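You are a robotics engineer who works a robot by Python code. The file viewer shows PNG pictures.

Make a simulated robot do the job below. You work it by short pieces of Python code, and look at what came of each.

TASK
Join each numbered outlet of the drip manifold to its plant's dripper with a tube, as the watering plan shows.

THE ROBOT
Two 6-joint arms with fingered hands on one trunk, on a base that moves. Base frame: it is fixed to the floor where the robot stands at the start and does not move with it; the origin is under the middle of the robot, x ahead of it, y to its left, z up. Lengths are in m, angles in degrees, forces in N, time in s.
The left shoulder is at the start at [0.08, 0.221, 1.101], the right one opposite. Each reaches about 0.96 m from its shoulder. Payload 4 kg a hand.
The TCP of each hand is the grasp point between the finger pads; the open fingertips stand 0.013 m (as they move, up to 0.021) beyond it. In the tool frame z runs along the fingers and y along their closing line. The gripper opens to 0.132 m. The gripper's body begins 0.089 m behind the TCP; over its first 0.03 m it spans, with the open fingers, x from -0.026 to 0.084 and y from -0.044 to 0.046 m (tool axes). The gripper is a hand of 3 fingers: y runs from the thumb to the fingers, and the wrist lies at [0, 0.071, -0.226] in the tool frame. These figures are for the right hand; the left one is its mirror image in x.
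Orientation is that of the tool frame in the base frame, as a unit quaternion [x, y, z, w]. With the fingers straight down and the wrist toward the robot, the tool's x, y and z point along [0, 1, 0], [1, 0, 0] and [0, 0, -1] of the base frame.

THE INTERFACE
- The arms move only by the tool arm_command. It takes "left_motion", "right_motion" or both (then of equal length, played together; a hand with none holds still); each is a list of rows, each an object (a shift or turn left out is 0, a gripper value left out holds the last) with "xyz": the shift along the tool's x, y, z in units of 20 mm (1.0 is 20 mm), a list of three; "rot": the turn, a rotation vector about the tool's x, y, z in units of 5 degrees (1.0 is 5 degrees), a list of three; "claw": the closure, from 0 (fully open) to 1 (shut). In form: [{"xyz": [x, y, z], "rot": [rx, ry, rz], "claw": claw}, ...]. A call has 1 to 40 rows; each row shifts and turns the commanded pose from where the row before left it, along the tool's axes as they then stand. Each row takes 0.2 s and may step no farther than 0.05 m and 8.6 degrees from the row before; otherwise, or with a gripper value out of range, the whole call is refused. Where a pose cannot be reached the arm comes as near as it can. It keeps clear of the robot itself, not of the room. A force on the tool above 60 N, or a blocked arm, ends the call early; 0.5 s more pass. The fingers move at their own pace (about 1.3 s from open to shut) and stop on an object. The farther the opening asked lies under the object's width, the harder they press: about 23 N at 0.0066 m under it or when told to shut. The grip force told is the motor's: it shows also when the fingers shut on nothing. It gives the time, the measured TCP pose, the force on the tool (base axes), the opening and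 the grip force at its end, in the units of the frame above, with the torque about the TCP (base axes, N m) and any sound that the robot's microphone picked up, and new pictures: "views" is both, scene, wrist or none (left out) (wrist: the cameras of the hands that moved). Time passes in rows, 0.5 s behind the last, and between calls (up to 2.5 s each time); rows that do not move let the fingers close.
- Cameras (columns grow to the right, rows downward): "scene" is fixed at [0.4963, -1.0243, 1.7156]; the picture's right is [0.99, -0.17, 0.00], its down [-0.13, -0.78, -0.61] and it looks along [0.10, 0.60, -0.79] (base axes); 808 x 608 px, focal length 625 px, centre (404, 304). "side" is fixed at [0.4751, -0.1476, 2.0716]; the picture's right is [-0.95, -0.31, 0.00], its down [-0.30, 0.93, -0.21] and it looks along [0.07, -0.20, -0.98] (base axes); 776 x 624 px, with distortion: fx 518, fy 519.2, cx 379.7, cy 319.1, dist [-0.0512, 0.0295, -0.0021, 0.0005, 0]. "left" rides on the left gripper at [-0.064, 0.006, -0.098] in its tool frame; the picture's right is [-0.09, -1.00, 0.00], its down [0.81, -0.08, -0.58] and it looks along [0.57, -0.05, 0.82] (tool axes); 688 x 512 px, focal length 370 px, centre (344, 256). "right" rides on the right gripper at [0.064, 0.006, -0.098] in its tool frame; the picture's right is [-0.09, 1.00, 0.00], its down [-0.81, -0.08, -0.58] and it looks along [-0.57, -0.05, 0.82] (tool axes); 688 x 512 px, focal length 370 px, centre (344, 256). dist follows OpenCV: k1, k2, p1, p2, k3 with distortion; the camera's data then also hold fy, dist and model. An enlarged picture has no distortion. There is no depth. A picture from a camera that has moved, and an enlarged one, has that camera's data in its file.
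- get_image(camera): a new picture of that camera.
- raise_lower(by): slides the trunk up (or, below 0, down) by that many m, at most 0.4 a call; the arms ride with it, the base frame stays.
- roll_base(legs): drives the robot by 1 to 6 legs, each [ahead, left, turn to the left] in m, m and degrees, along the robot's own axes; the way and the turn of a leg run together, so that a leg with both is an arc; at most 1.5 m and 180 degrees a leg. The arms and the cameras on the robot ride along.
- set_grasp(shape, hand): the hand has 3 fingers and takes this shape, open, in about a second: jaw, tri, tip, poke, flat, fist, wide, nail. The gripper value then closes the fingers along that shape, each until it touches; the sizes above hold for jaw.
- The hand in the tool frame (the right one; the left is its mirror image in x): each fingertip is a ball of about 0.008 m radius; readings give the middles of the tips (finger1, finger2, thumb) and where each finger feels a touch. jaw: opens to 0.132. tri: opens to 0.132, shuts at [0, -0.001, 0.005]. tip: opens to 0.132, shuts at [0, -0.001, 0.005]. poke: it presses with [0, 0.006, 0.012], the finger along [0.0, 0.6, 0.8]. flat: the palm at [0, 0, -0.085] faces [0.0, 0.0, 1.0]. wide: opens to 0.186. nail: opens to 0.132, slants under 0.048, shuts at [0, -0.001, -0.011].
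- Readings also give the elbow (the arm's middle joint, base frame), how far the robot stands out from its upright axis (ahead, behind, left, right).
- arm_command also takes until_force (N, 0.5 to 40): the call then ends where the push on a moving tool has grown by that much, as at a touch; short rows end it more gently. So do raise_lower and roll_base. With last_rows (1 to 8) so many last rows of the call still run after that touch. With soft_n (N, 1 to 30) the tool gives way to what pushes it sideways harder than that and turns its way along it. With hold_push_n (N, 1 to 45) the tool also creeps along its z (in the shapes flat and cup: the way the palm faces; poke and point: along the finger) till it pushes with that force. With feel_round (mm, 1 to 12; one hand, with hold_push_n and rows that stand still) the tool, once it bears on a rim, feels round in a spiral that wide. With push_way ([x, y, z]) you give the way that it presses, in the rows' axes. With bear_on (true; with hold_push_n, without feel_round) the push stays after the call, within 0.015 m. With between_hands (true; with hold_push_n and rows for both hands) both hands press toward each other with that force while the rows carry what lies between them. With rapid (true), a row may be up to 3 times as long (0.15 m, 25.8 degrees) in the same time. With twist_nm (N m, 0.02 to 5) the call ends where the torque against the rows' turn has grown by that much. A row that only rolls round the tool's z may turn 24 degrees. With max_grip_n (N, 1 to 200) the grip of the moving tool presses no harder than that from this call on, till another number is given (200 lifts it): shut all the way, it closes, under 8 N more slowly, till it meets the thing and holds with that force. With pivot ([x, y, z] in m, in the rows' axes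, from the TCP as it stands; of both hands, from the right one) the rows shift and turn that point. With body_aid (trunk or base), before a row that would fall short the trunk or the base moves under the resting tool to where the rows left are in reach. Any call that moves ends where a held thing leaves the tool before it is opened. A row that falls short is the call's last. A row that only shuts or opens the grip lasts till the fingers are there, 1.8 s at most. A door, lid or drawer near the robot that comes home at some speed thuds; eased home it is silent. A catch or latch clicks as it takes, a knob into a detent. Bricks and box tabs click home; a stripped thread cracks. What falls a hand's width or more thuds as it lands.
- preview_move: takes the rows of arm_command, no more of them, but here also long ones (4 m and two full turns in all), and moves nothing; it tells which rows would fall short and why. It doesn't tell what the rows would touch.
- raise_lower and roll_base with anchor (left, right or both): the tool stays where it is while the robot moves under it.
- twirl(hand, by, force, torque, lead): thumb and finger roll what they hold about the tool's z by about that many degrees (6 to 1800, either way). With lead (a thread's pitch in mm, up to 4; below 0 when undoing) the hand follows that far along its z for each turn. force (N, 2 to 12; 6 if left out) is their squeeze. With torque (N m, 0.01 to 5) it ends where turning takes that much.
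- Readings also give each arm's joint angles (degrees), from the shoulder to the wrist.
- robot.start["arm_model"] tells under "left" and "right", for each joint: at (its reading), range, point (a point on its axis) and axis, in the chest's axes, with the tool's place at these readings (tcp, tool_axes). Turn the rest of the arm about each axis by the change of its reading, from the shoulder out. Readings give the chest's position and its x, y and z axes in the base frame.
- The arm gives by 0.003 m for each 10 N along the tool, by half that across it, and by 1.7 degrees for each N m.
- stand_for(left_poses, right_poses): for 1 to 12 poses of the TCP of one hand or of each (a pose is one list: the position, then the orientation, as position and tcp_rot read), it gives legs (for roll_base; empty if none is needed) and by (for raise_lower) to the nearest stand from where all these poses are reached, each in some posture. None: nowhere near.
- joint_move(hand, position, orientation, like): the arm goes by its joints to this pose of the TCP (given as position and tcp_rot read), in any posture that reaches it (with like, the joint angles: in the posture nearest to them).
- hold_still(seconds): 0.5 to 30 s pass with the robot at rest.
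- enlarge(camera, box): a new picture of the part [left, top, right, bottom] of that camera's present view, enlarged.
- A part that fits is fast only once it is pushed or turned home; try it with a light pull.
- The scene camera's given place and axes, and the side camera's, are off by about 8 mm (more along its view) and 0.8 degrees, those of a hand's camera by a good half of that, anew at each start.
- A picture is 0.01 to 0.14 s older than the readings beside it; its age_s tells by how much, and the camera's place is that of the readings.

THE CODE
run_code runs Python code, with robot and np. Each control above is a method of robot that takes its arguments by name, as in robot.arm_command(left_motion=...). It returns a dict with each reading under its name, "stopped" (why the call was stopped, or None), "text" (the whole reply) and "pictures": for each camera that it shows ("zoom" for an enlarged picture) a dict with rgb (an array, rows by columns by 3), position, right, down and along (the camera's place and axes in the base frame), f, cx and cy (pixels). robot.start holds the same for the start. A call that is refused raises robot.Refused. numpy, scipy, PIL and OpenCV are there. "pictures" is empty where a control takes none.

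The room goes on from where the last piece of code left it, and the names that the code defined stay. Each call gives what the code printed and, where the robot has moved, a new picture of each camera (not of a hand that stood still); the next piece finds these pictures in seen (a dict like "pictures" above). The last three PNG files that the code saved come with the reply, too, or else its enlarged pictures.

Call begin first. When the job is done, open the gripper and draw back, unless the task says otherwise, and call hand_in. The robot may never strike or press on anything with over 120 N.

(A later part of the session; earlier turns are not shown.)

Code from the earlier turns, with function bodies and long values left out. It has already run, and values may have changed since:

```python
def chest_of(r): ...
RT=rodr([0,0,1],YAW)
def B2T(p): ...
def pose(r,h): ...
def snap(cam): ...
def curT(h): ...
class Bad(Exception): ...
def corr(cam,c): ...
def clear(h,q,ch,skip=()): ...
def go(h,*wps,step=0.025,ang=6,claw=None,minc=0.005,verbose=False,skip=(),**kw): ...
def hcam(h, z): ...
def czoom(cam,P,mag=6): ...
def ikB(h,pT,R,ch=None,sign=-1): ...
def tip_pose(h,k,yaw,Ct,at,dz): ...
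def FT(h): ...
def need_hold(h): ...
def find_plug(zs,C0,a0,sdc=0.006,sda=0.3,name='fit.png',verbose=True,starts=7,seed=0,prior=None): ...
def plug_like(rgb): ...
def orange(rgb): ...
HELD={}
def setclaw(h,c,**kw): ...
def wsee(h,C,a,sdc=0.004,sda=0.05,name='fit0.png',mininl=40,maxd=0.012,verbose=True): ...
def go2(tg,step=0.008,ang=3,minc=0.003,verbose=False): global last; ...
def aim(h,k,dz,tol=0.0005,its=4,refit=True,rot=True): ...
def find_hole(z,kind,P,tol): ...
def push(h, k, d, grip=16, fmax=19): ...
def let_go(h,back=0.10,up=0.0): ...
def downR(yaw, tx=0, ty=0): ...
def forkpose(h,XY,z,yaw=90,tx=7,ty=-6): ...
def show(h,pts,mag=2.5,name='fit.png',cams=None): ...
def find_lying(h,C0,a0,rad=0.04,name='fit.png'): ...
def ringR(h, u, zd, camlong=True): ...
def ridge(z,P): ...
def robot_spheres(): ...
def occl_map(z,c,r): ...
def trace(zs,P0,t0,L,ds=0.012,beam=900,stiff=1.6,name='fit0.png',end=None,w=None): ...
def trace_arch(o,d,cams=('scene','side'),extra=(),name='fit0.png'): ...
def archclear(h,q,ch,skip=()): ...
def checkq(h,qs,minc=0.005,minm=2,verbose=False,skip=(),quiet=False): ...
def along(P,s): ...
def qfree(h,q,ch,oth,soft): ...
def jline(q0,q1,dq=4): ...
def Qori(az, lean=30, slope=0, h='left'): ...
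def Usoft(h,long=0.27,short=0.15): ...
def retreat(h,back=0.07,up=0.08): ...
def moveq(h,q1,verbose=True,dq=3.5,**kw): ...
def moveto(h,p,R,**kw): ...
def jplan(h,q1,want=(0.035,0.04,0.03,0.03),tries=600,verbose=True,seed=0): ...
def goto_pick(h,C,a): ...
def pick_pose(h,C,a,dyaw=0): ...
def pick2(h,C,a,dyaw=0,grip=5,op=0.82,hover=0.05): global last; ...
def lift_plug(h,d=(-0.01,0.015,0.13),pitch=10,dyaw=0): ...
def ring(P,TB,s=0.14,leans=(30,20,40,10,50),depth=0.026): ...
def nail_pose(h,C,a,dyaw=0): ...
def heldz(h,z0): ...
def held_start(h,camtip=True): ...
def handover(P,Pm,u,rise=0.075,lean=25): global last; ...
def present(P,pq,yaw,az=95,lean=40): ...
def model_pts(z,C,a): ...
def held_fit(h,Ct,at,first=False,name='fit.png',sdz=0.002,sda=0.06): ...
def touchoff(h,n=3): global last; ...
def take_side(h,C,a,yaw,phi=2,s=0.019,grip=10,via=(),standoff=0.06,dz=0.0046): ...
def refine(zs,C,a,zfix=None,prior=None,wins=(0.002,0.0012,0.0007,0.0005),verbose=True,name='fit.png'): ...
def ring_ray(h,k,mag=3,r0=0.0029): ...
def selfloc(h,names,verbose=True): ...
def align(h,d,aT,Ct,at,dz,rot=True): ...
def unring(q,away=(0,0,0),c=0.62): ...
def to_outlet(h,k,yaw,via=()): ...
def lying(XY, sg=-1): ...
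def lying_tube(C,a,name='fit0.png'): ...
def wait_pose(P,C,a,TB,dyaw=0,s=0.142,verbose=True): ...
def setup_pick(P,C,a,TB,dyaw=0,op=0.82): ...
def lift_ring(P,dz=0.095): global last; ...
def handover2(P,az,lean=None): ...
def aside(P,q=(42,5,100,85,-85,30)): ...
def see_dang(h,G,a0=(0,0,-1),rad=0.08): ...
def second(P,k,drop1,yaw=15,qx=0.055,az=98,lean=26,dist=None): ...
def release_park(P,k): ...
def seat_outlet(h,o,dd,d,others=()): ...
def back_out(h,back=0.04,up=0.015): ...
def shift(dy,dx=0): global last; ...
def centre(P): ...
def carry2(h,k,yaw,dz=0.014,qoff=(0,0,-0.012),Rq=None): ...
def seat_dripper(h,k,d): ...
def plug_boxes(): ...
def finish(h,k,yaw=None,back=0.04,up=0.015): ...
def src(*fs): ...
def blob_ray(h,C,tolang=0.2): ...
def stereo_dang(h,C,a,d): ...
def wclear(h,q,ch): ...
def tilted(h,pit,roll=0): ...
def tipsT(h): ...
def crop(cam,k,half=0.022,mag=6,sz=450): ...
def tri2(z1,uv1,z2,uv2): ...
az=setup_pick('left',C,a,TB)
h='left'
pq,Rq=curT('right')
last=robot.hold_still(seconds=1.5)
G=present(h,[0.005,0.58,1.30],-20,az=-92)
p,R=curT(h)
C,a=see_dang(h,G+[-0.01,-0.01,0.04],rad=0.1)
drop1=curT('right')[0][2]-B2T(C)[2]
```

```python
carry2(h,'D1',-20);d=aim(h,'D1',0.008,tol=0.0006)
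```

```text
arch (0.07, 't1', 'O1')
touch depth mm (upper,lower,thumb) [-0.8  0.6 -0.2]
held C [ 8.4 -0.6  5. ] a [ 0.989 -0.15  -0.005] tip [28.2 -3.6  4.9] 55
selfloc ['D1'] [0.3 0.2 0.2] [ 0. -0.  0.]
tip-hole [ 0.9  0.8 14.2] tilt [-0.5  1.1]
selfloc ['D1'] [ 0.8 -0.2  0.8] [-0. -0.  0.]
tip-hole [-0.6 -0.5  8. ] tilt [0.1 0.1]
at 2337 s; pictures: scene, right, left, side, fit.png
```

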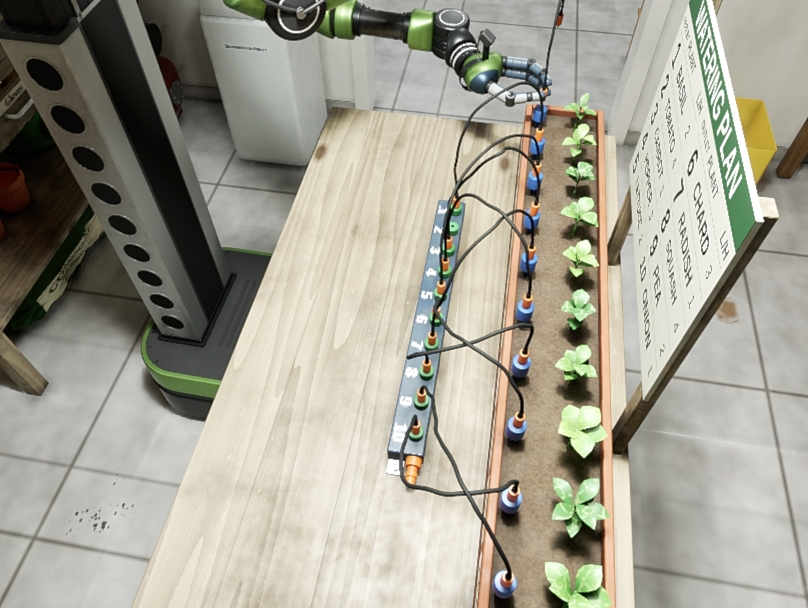

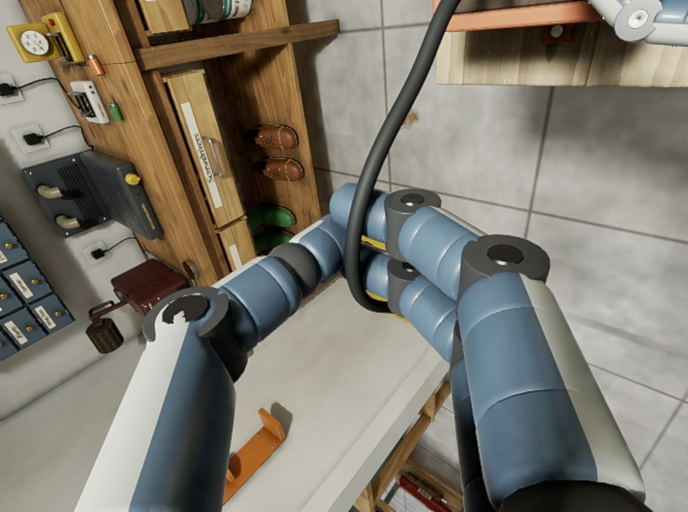

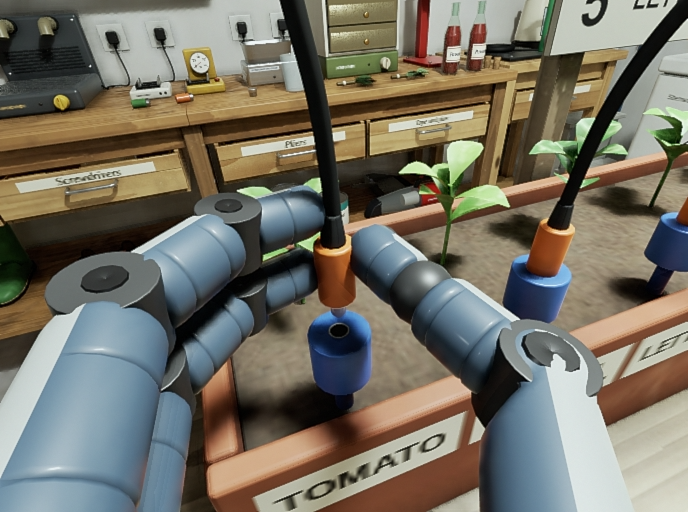

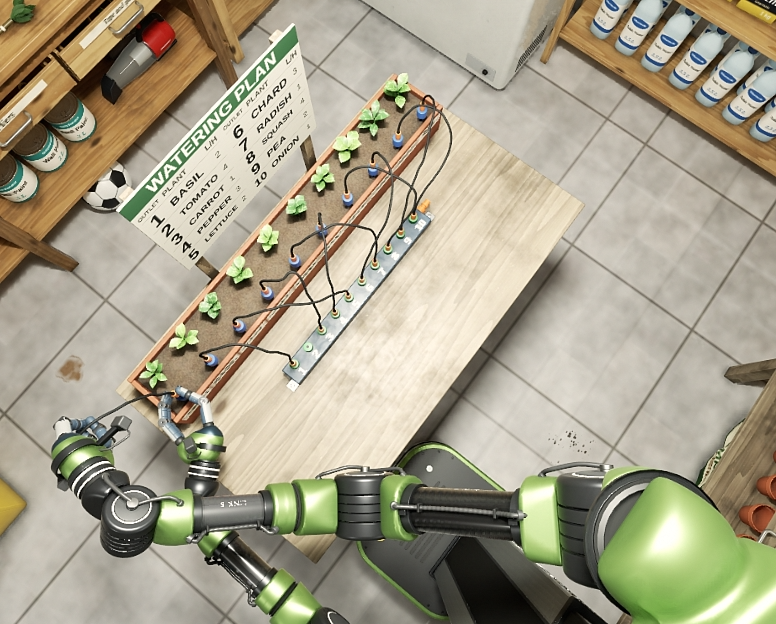

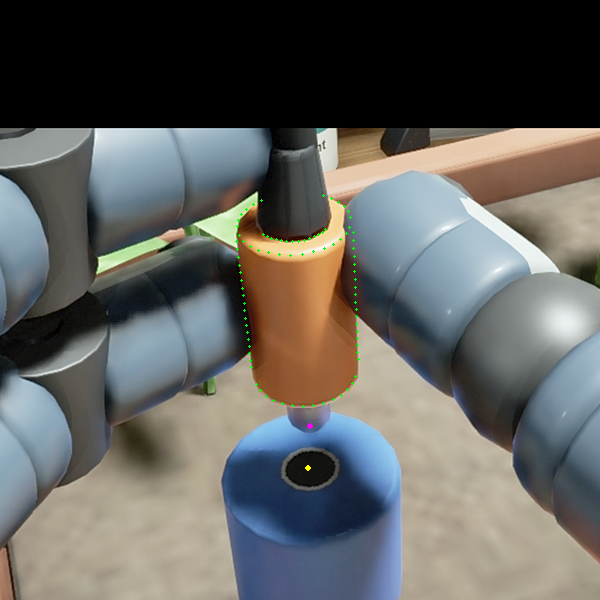

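```python
seat_dripper(h,'D1',d)
```

```text
depth,Fz,Fxy [(-0.5, -0.2, 0.3), (0.0, 0.5, 1.9), (0.7, 0.8, 1.3), (0.8, 3.1, 1.8), (2.2, 3.7, 1.8), (2.5, 6.5, 2.3), (2.6, 6.4, 2.9), (5.2, 9.5, 2.8), (5.6, 10.2, 2.8), (5.5, 11.5, 1.7), (8.9, 7.9, 2.5)] snap
pressed 10.7 left [-1.9 -1.6  2.3] None
touch after opening None
heard None None
D1 shoulder gap mm -0.4 tilt [ 0.  -0.6] [62, 56]
left margin 48 clear (0.0388, 'f0', 'pD1') arms (0.117, 'cam', 'f2') arch (0.1, 't0', 'O1') dq 2 end [  7.  -2.  96.  80. -67.   3.]
at 2357 s; pictures: scene, right, left, side, fit.png
```

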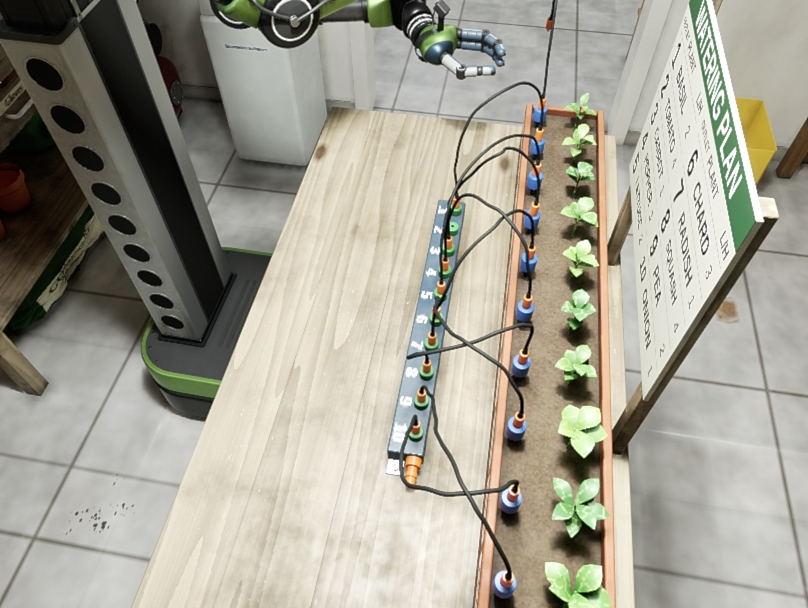

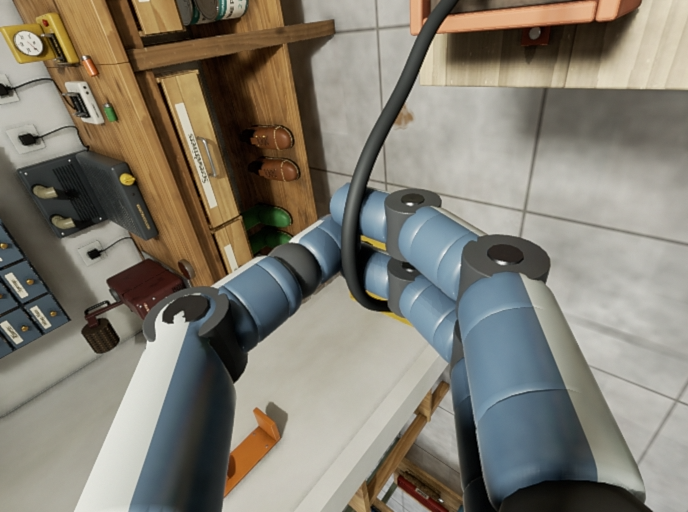

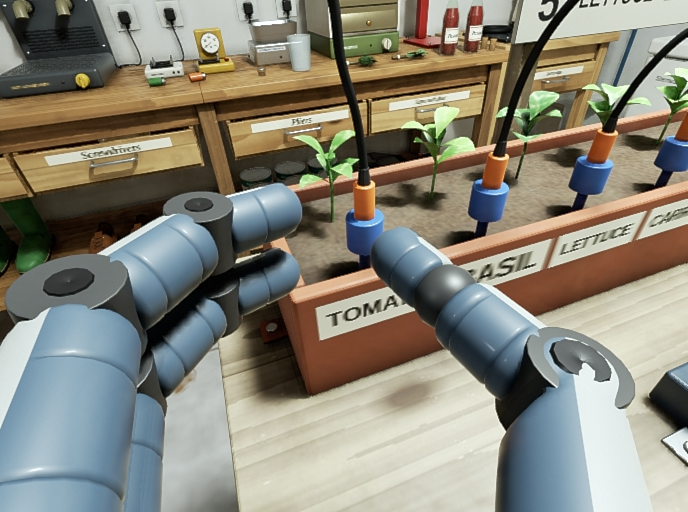

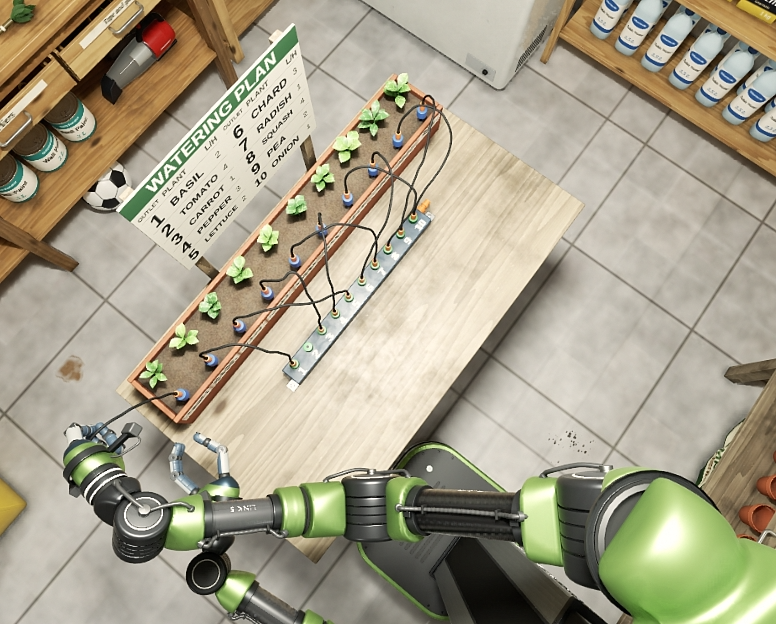

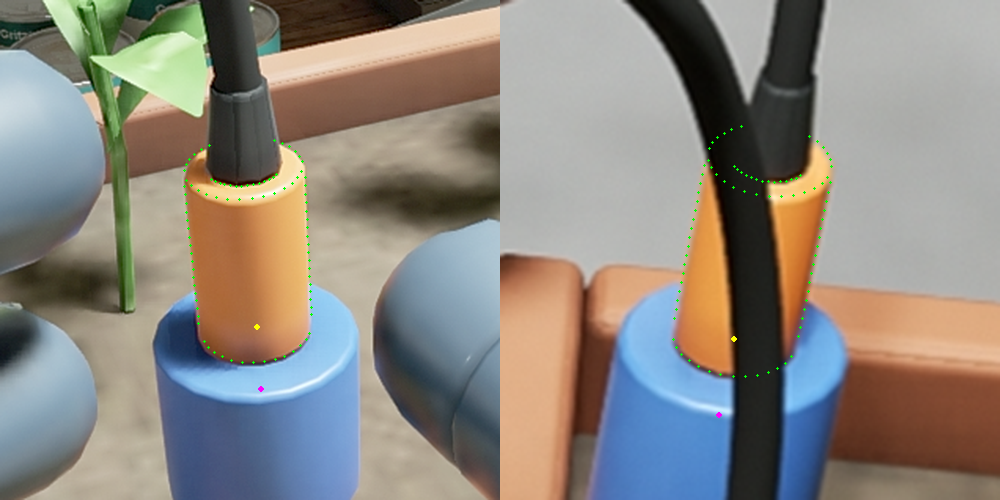

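```python
try: C,a=second(h,'D1',drop1,az=95,yaw=-8)
except Bad as e: print('Bad',e)
print(curT('right')[0],curT(h)[0])
```

```text
left vias 0 rows 14 end [ 29. -18. 121.  72. -79.  12.] [[0.02, 0.49, 1.04], [-0.0, 0.52, 1.05], [-0.03, 0.55, 1.06], [-0.05, 0.58, 1.06], [-0.08, 0.61, 1.07], [-0.09, 0.61, 1.07]]
right margin 29 clear (0.148, 'f0', 'plants') arms (0.131, 'wrist', 'cam') arch (0.188, 'f0', 'O1') dq 2 end [ -42.   41.   86.  -43.  -74. -143.]
Bad nearest blob 0.080 off
[0.0558 0.502  1.1915] [-0.087   0.6125  1.072 ]
at 2366 s; pictures: scene, right, left, side
```

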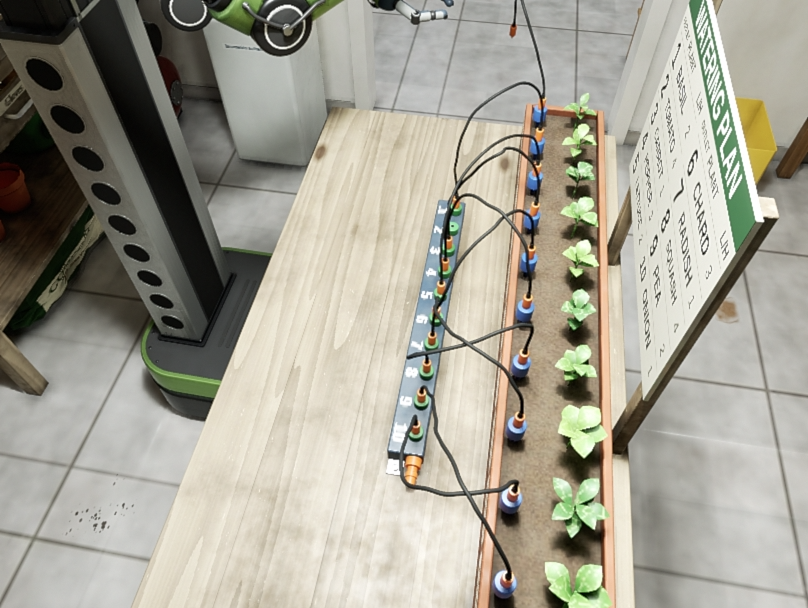

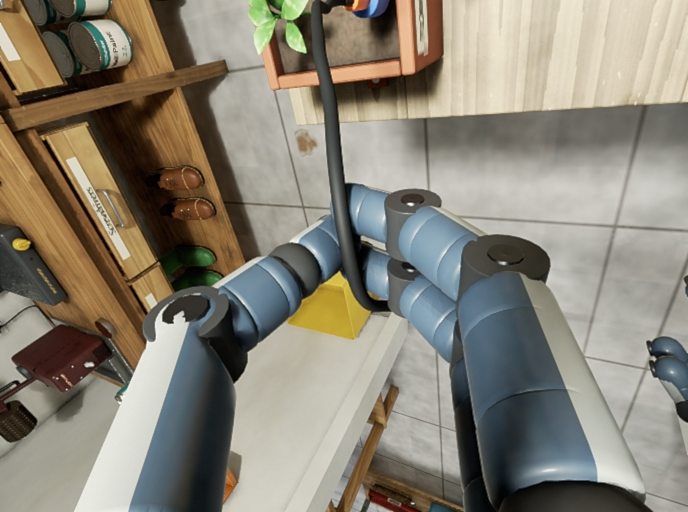

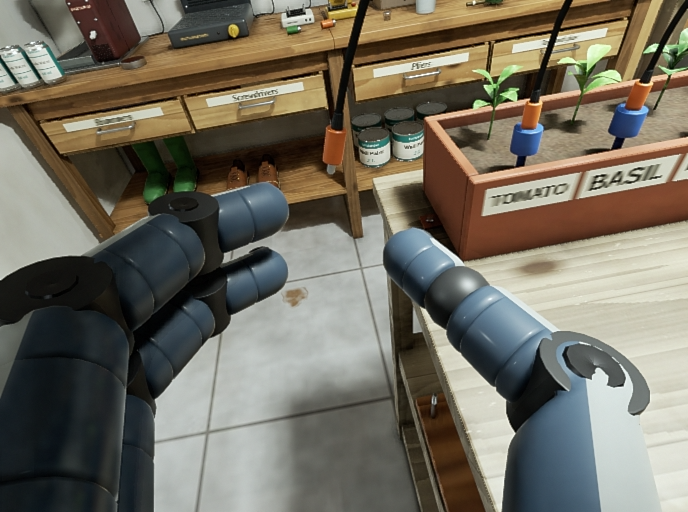

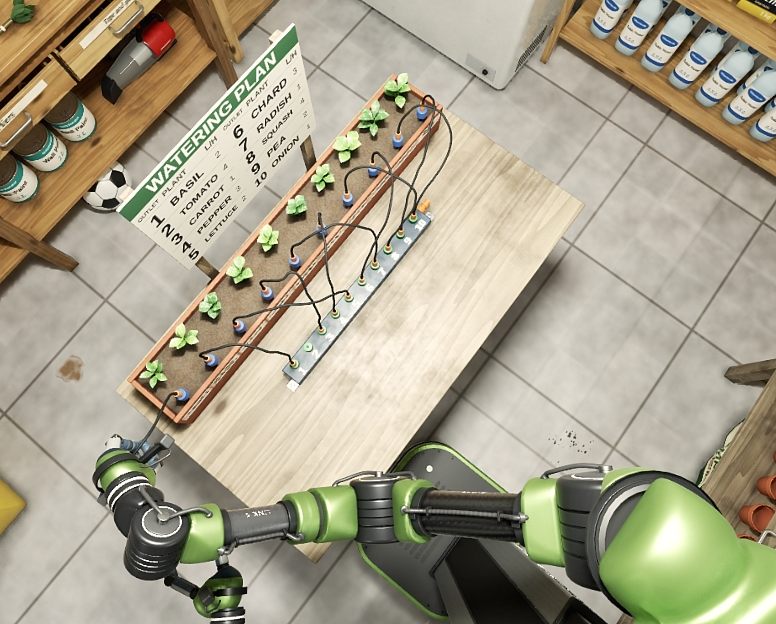

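```python
C=tri2(hcam(h,snap(h)),(334,147),corr('scene',snap('scene')),(513,31))
C,a=find_plug([czoom(h,C,4.5),czoom('scene',C,6)],C,RT@np.array([0,0.25,-0.97]),sdc=0.003,sda=0.25,name='fit0.png')
```

```text
tri [0.0537 0.6025 1.0384] miss 0.0007
plug C [0.0537 0.602  1.0397] a [-0.017  0.205 -0.979] inl [22, 39] [0.66, 0.69]
at 2366 s; pictures: fit0.png
```

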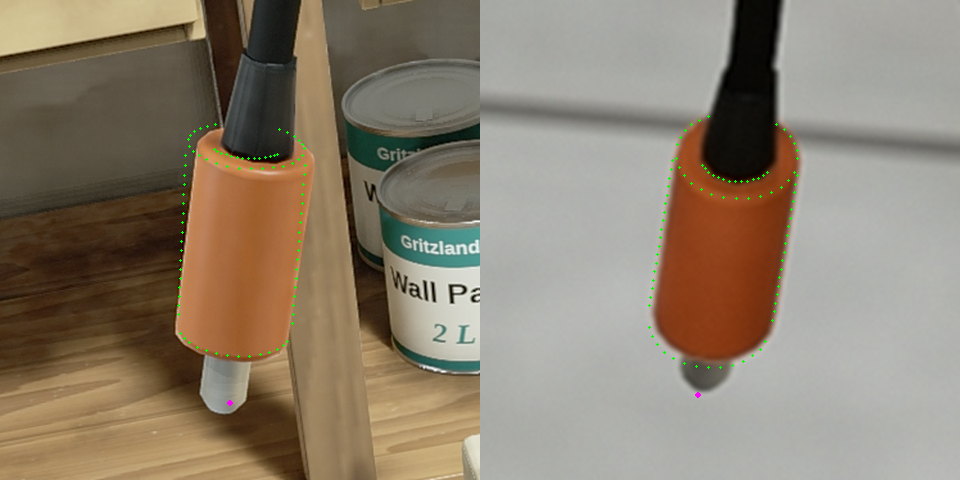

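```python
take_side(h,C,a,-8,phi=6,standoff=0.05)
```

```text
left margin 29 clear (0.1513, 't0', 'rim') arms (0.124, 'cam', 'f2') arch (0.27, 't0', 'O1') dq 3 end [ 21.  -6. 107.  71. -71.  13.]
plug C [0.0537 0.6029 1.0389] a [-0.043  0.273 -0.961] inl [74] [0.55]
offset in tool axes [-0.7  1.  -0.5] [74]
offset in tool axes [-0.2  0.2  0.5] [74]
touch depth mm (upper,lower,thumb) [-2.6 -1.9 -1.2]
regrasp
Traceback (most recent call last):
  File "code245", line 1, in <module>
    take_side(h,C,a,-8,phi=6,standoff=0.05)
    ~~~~~~~~~^^^^^^^^^^^^^^^^^^^^^^^^^^^^^^
  File "code72", line 8, in wsee
    if refine.inl[0]<mininl or np.linalg.norm(C1-C)>maxd: raise Bad('doubtful plug fit')
                                                          ^^^^^^^^^^^^^^^^^^^^^^^^^^^^^^
Bad: doubtful plug fit
at 2376 s; pictures: scene, left, side, fit0.png
```

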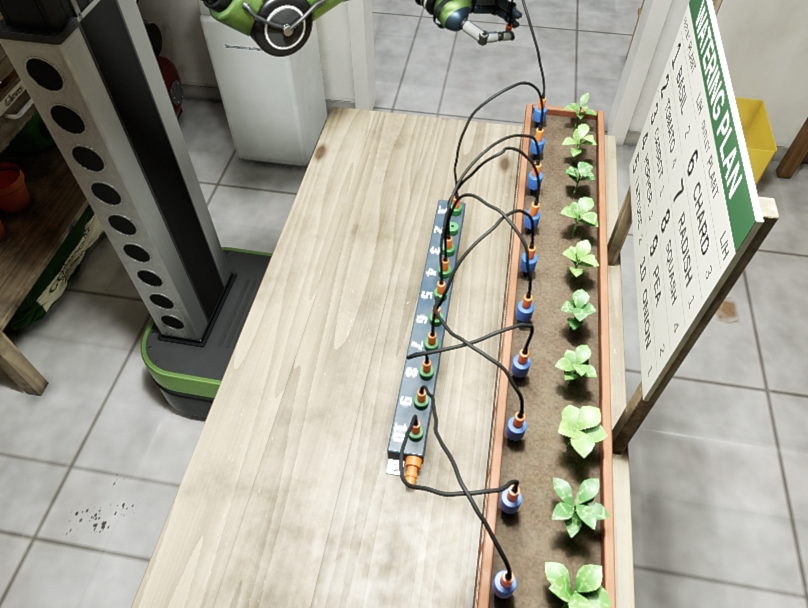

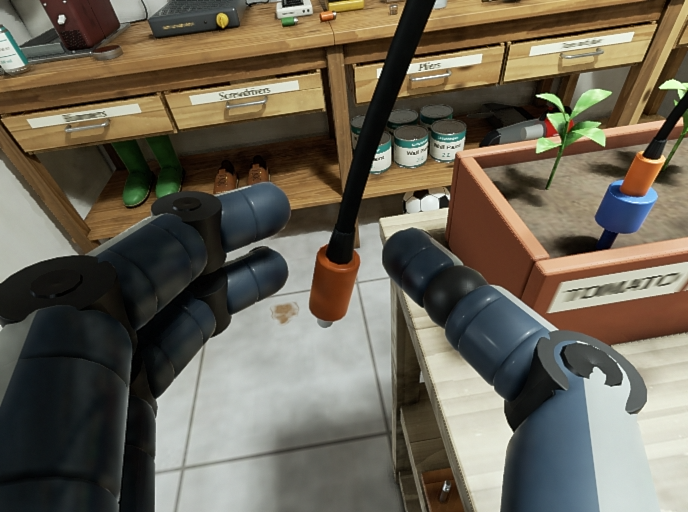

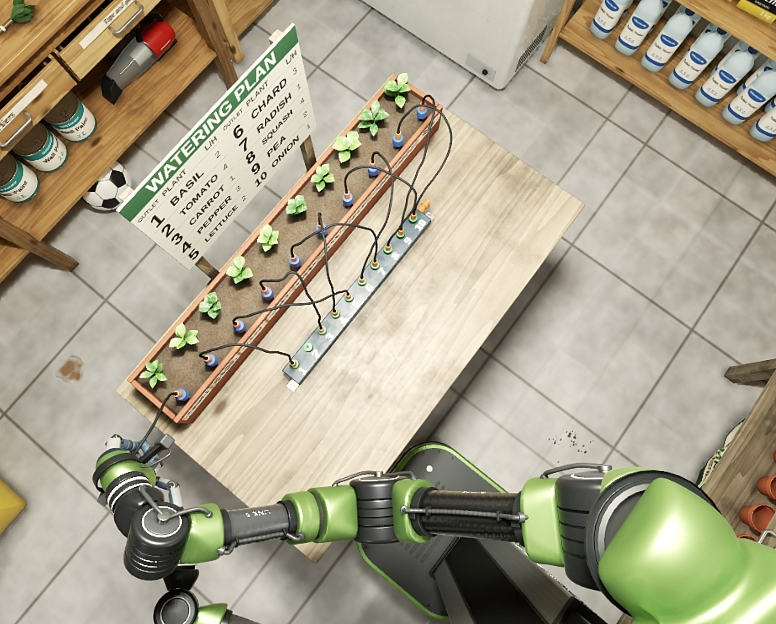

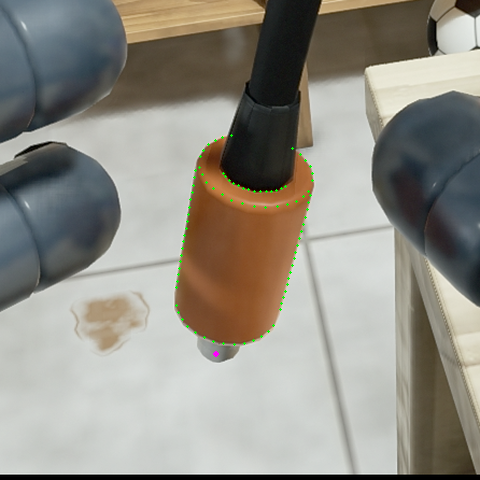

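```python
last=robot.hold_still(seconds=1.5)
p,R=pose(last,h);C0=p+R@[0.008,0,-0.003]
C,a=find_plug([czoom(h,C0,2.5)],C0,a,sdc=0.004,sda=0.2,name=None)
p,R=curT(h);go(h,(p-0.045*R[:,2],R),step=0.008);last=robot.hold_still(seconds=1)
C,a=find_plug([czoom(h,C,3),czoom('scene',C,6)],C,a,sdc=0.003,sda=0.2,name=None)
take_side(h,C,a,-8,phi=6,standoff=0.045,dz=0.0060)
```

```text
plug C [0.0452 0.603  1.0394] a [-0.06   0.28  -0.958] inl [74] [0.51]
plug C [0.0441 0.6035 1.041 ] a [-0.038  0.26  -0.965] inl [56, 41] [0.58, 0.66]
left margin 37 clear (0.155, 't0', 'rim') arms (0.12, 'cam', 'f2') arch (0.273, 't0', 'O1') dq 4 end [ 21.  -7. 110.  67. -72.  15.]
plug C [0.0462 0.6033 1.0401] a [-0.06   0.281 -0.958] inl [74] [0.56]
offset in tool axes [-1.1 -0.7 -0.3] [74]
offset in tool axes [-0.4 -0.2  0.3] [74]
touch depth mm (upper,lower,thumb) [-1.4  1.  -0.3]
held C [7.  0.6 4.9] a [ 0.993 -0.04   0.107] tip [26.9 -0.2  7. ] 48
at 2386 s; pictures: scene, left, side, fit0.png, fit.png
```

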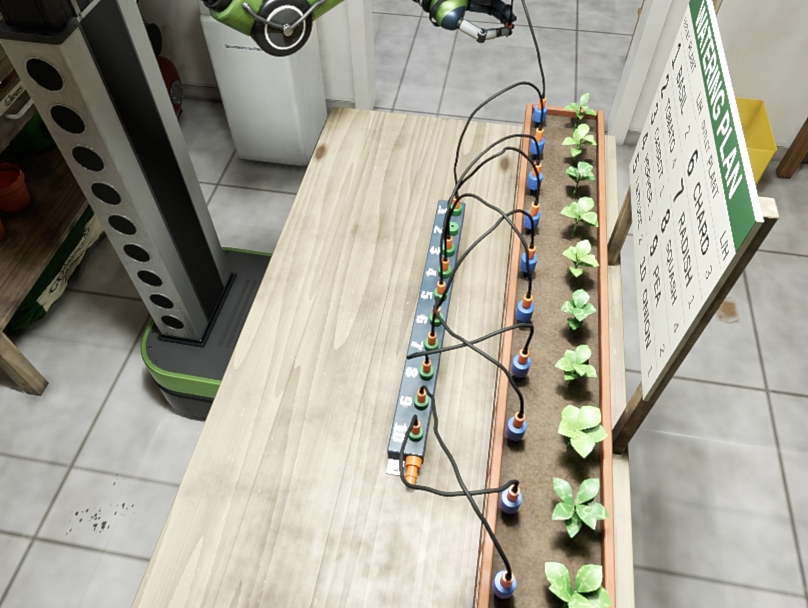

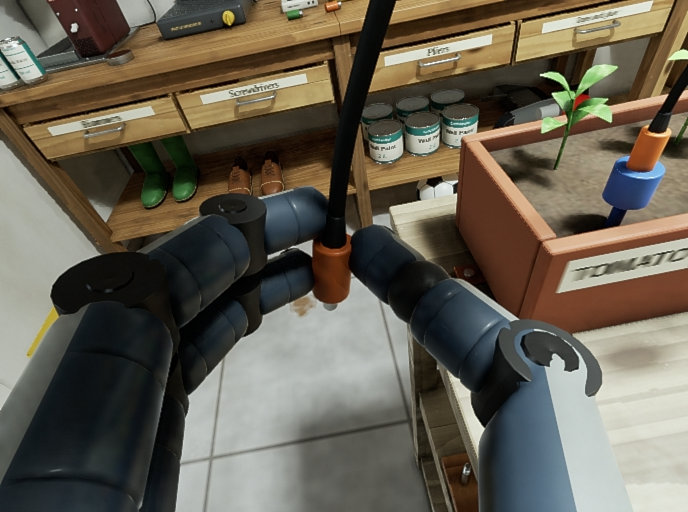

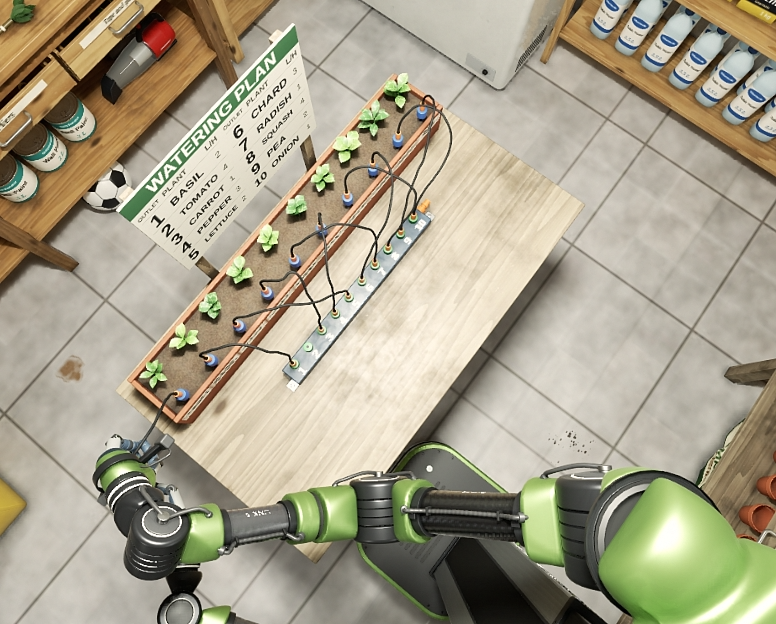

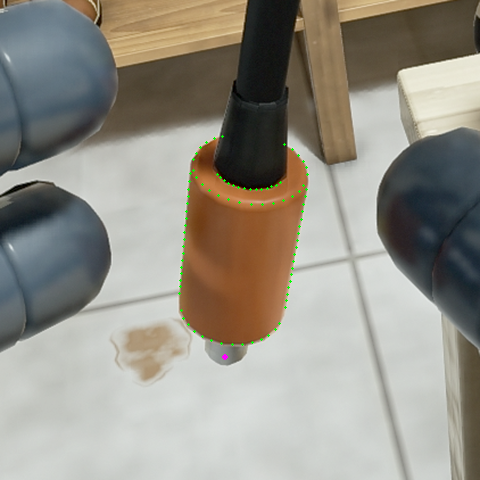

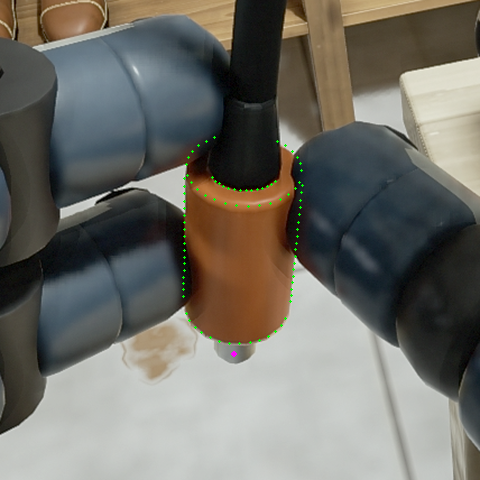

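```python
release_park(h,'D1');HELD[h]=held_fit(h,*HELD[h]);touchoff(h,2);print(curT(h)[0])
ch=chest_of(last);c2=(ch[0]+RT@[0,-0.18,0],ch[1])
for yaw in (0,-5):
    pt,Rt=tip_pose(h,'O2',yaw,*HELD[h],-0.009);q=ikB(h,pt,Rt,c2)
    print(yaw,np.round(q),wclear(h,q,c2)[:2],clear(h,q,c2),archclear(h,q,c2))
pt,Rt=tip_pose(h,'O2',-4,*HELD[h],0.014)
go(h,(np.array([0.0,0.57,1.07]),Rt),(np.array([-0.045,0.54,1.08]),Rt),step=0.01,ang=3,verbose=True);need_hold(h)
shift(-0.18);need_hold(h);print(curT(h)[0])
go(h,(np.array([-0.052,0.27,1.07]),Rt),(np.array([-0.05,0.215,1.025]),Rt),step=0.008,ang=3,verbose=True,minc=0.003);need_hold(h)
last=robot.hold_still(seconds=0.6);print(FT(h),last.get('heard'));touchoff(h,2)
```

```text
right margin 15 clear (0.1745, 't0', 'plants') arms (0.085, 'f1', 'cam') arch (0.195, 'f0', 'O1') dq 1 end [ -39.   43.  103.  -40.  -88. -157.]
heard None
right vias 1 rows 29 end [  30.   -2.  126.  -40.  -65. -130.] [[0.03, 0.42, 1.28], [0.05, 0.23, 1.23], [0.01, 0.06, 1.18], [-0.06, -0.08, 1.12], [-0.17, -0.18, 1.08], [-0.17, -0.18, 1.08]]
held C [7.  0.6 4.8] a [ 0.993 -0.043  0.106] tip [26.9 -0.3  7. ] 49
touch depth mm (upper,lower,thumb) [-1.3  0.2  0. ]
[0.0404 0.6024 1.0488]
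0 [-26.  -4.  79. 121. -15. -31.] ('wrist', 0.0188) (-0.0009, 'f0', 'outl') (0.018, 'f1', 'O1')
-5 [-23.  -4.  80. 109. -23. -21.] ('wrist', 0.0167) (-0.0009, 'f0', 'outl') (0.016, 'f1', 'O1')
left margin 29 clear (0.1344, 't0', 'rim') arms (0.298, 'elbow', 'elbow') arch (0.243, 't0', 'O1') dq 2 end [ 10. -17. 118.  75. -56.  20.]
None None chest [-0.613  0.179  1.449] [0.1222, -0.0567, -20.4]
[-0.0482  0.3602  1.0804]
left margin 29 clear (0.082, 'f0', 'pO1') arms (0.299, 'wrist', 'elbow') arch (0.024, 'f0', 'O1') dq 2 end [-20. -15. 107.  71. -25.  20.]
[ 0.1006 -0.2826 -0.2   ] None
touch depth mm (upper,lower,thumb) [-1.1  0.8 -0.2]
at 2410 s; pictures: scene, right, left, side, fit.png
```

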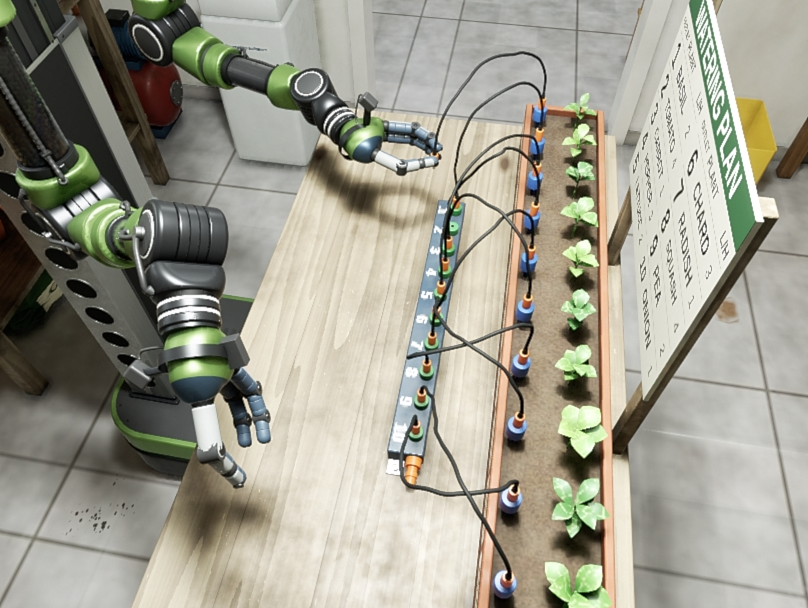

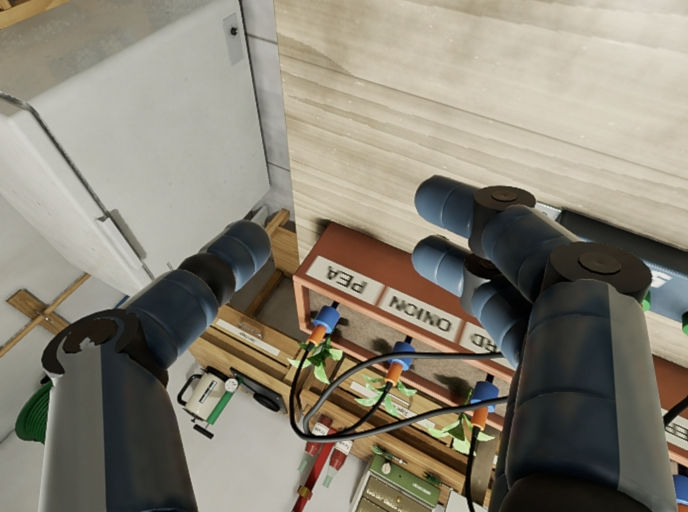

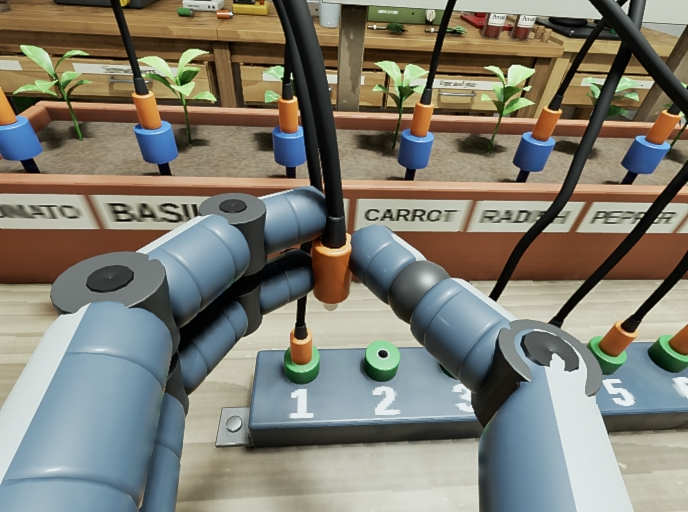

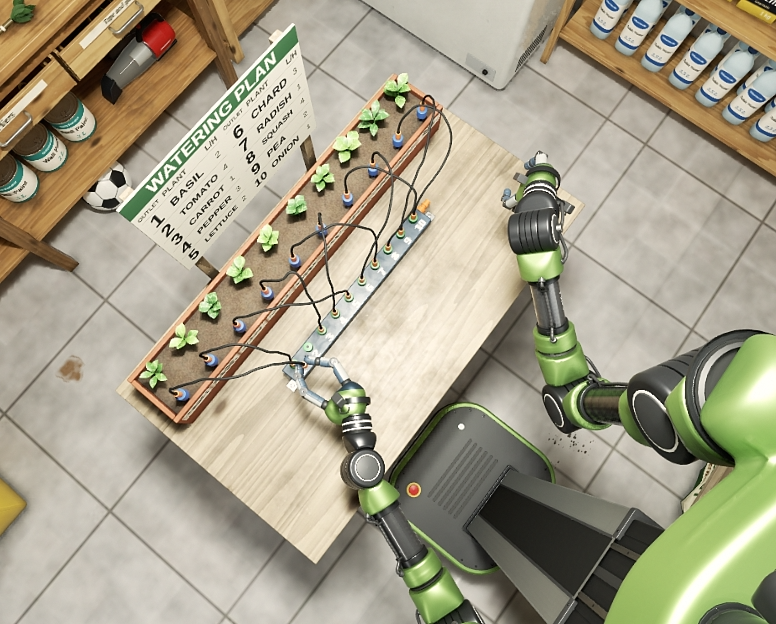

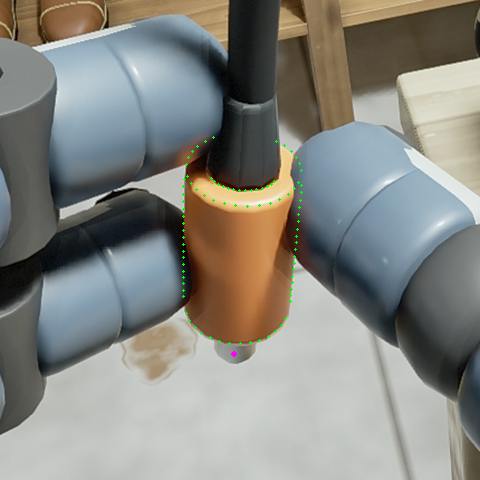

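```python
HELD[h]=held_fit(h,*HELD[h]);pt,Rt=tip_pose(h,'O2',-5,*HELD[h],0.012)
go(h,(np.array([-0.042,0.186,0.985]),Rt),(pt+[-0.015,0.001,0.02],Rt),step=0.006,ang=3,verbose=True,minc=0.003);need_hold(h);last=robot.hold_still(seconds=0.6);print(FT(h),last.get('heard'))
if np.linalg.norm(FT(h))>2.2: raise Bad('pull')
go(h,(pt+[0,0,0.006],Rt),(pt,Rt),step=0.006,ang=3,verbose=True,minc=0.003);need_hold(h)
d=aim(h,'O2',0.008,tol=0.0006);print(FT(h))
```

```text
held C [6.8 0.6 4.6] a [ 0.993 -0.049  0.107] tip [26.6 -0.4  6.7] 43
left margin 41 clear (0.028, 'f0', 'pO1') arms (0.292, 'wrist', 'elbow') arch (0.02, 'f1', 'O1') dq 2 end [-24.  -8.  90.  91. -21.  -2.]
[ 0.5174 -0.5588 -0.1   ] None
left margin 58 clear (0.0107, 'f1', 'pO1') arms (0.294, 'fore1', 'elbow') arch (0.014, 'f1', 'O1') dq 2 end [-23.  -5.  84.  99. -23. -11.]
held C [7.  0.5 4.9] a [ 0.993 -0.047  0.107] tip [26.9 -0.4  7. ] 47
selfloc ['O2'] [ 0.1 -0.2  0.1] [-0. -0. -0.]
tip-hole [ 0.1 -0.1 10.7] tilt [-0.2  0.3]
selfloc ['O2'] [0.7 0.1 0.6] [ 0. -0.  0.]
tip-hole [-0.  -0.7  8.2] tilt [-0.2  0.3]
held C [7.  0.6 4.9] a [ 0.993 -0.046  0.106] tip [26.9 -0.4  7. ] 45
selfloc ['O2'] [ 0.2 -0.7  0.2] [-0. -0. -0.]
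tip-hole [0.2 1.1 7.3] tilt [-0.2  0.3]
selfloc ['O2'] [0.4 0.6 0.3] [ 0. -0.  0.]
tip-hole [-1.1  0.1  9.1] tilt [-0.2  0.3]
[-0.6052  0.2091 -0.4   ]
at 2417 s; pictures: scene, left, side, fit.png
```

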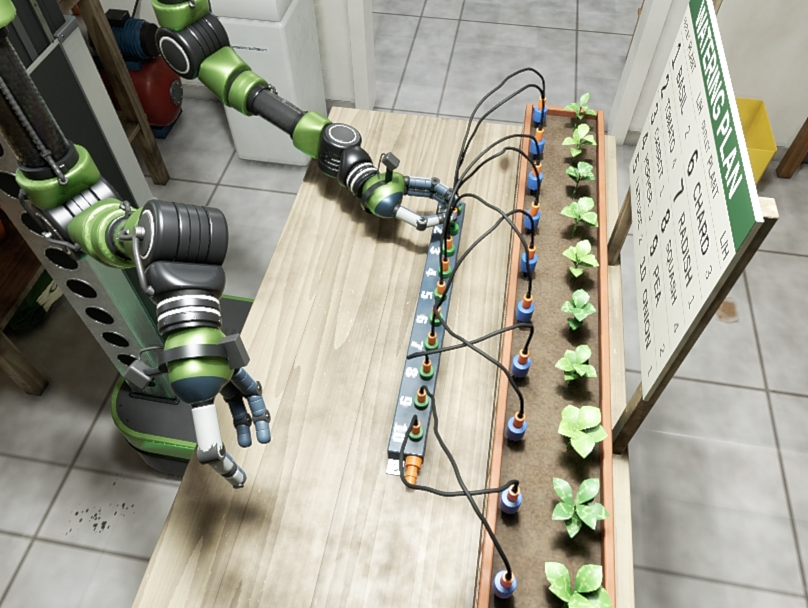

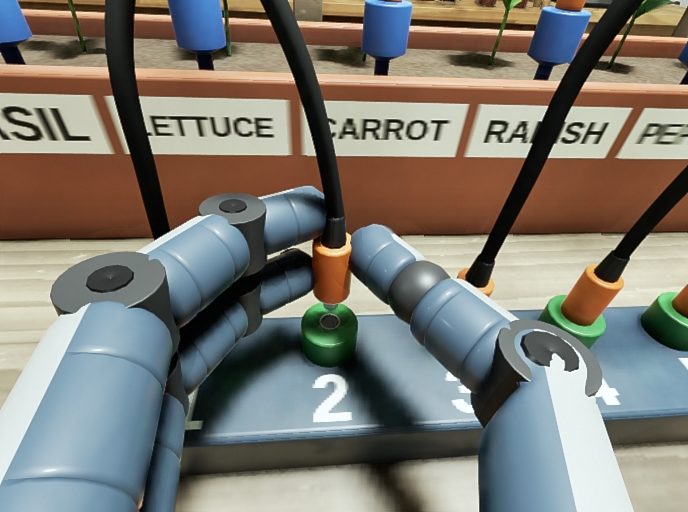

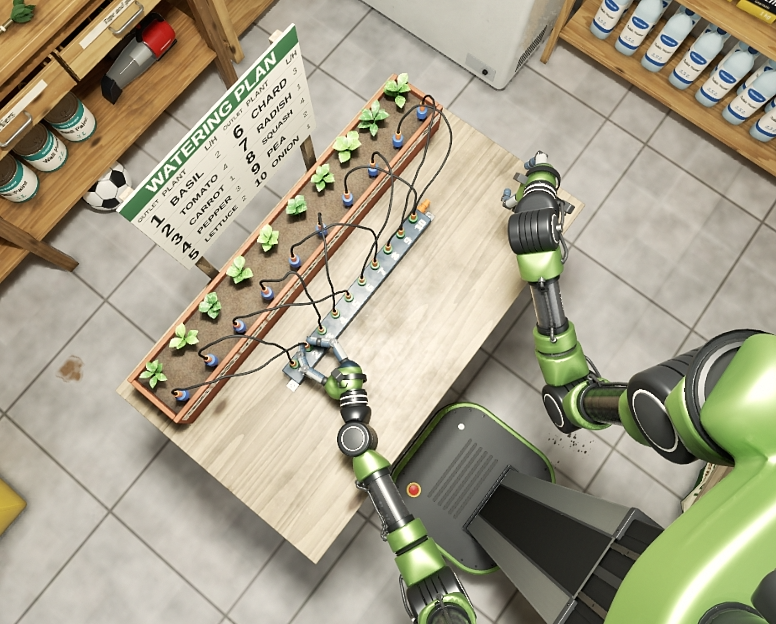

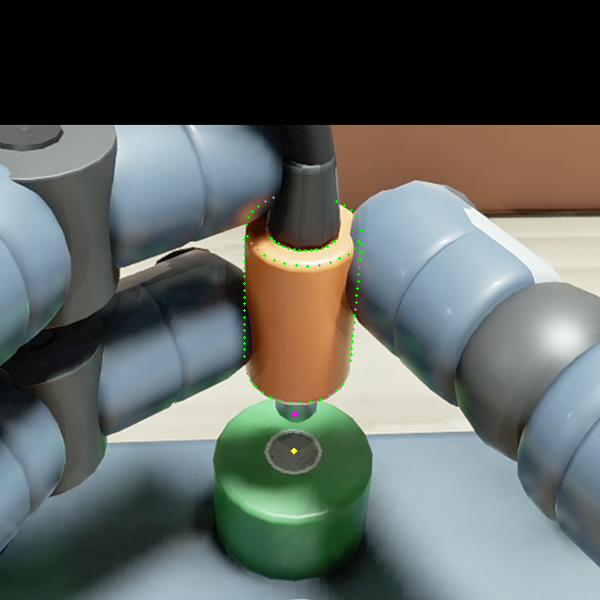

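```python
seat_outlet(h,'O2','D1',d,others=[('O1','D2')])
```

```text
depth,Fz,Fxy [(-1.7, -0.5, 0.7), (-0.1, 0.7, 1.0), (-0.3, 1.2, 0.7), (2.3, 2.9, 1.5), (3.1, 4.5, 1.9), (3.9, 6.6, 3.8), (4.4, 7.9, 2.5), (4.7, 9.7, 2.5), (7.0, 10.8, 2.4), (7.4, 12.4, 2.2), (8.3, 10.1, 2.2)] snap
pressed 10.1 left [0.1 0.1 2. ] None
touch after opening None
heard None None
O2 shoulder gap mm 0.3 tilt [ 1.2 -0.3] [49, 46]
left margin 34 clear (0.0308, 'f0', 'manif') arms (0.239, 'wrist', 'elbow') arch (0.043, 'f0', 'O1') dq 7 end [-31. -22. 113.  57. -16.  35.]
trace score 2.85
trace score 2.72
[[-0.004  0.179  0.933]
 [-0.005  0.19   0.98 ]
 [-0.002  0.218  1.018]
 [ 0.004  0.257  1.045]
 [ 0.018  0.298  1.065]
 [ 0.044  0.334  1.081]
 [ 0.071  0.374  1.087]
 [ 0.104  0.405  1.075]
 [ 0.123  0.422  1.036]]
at 2435 s; pictures: scene, left, side, fit.png, fit0.png
```

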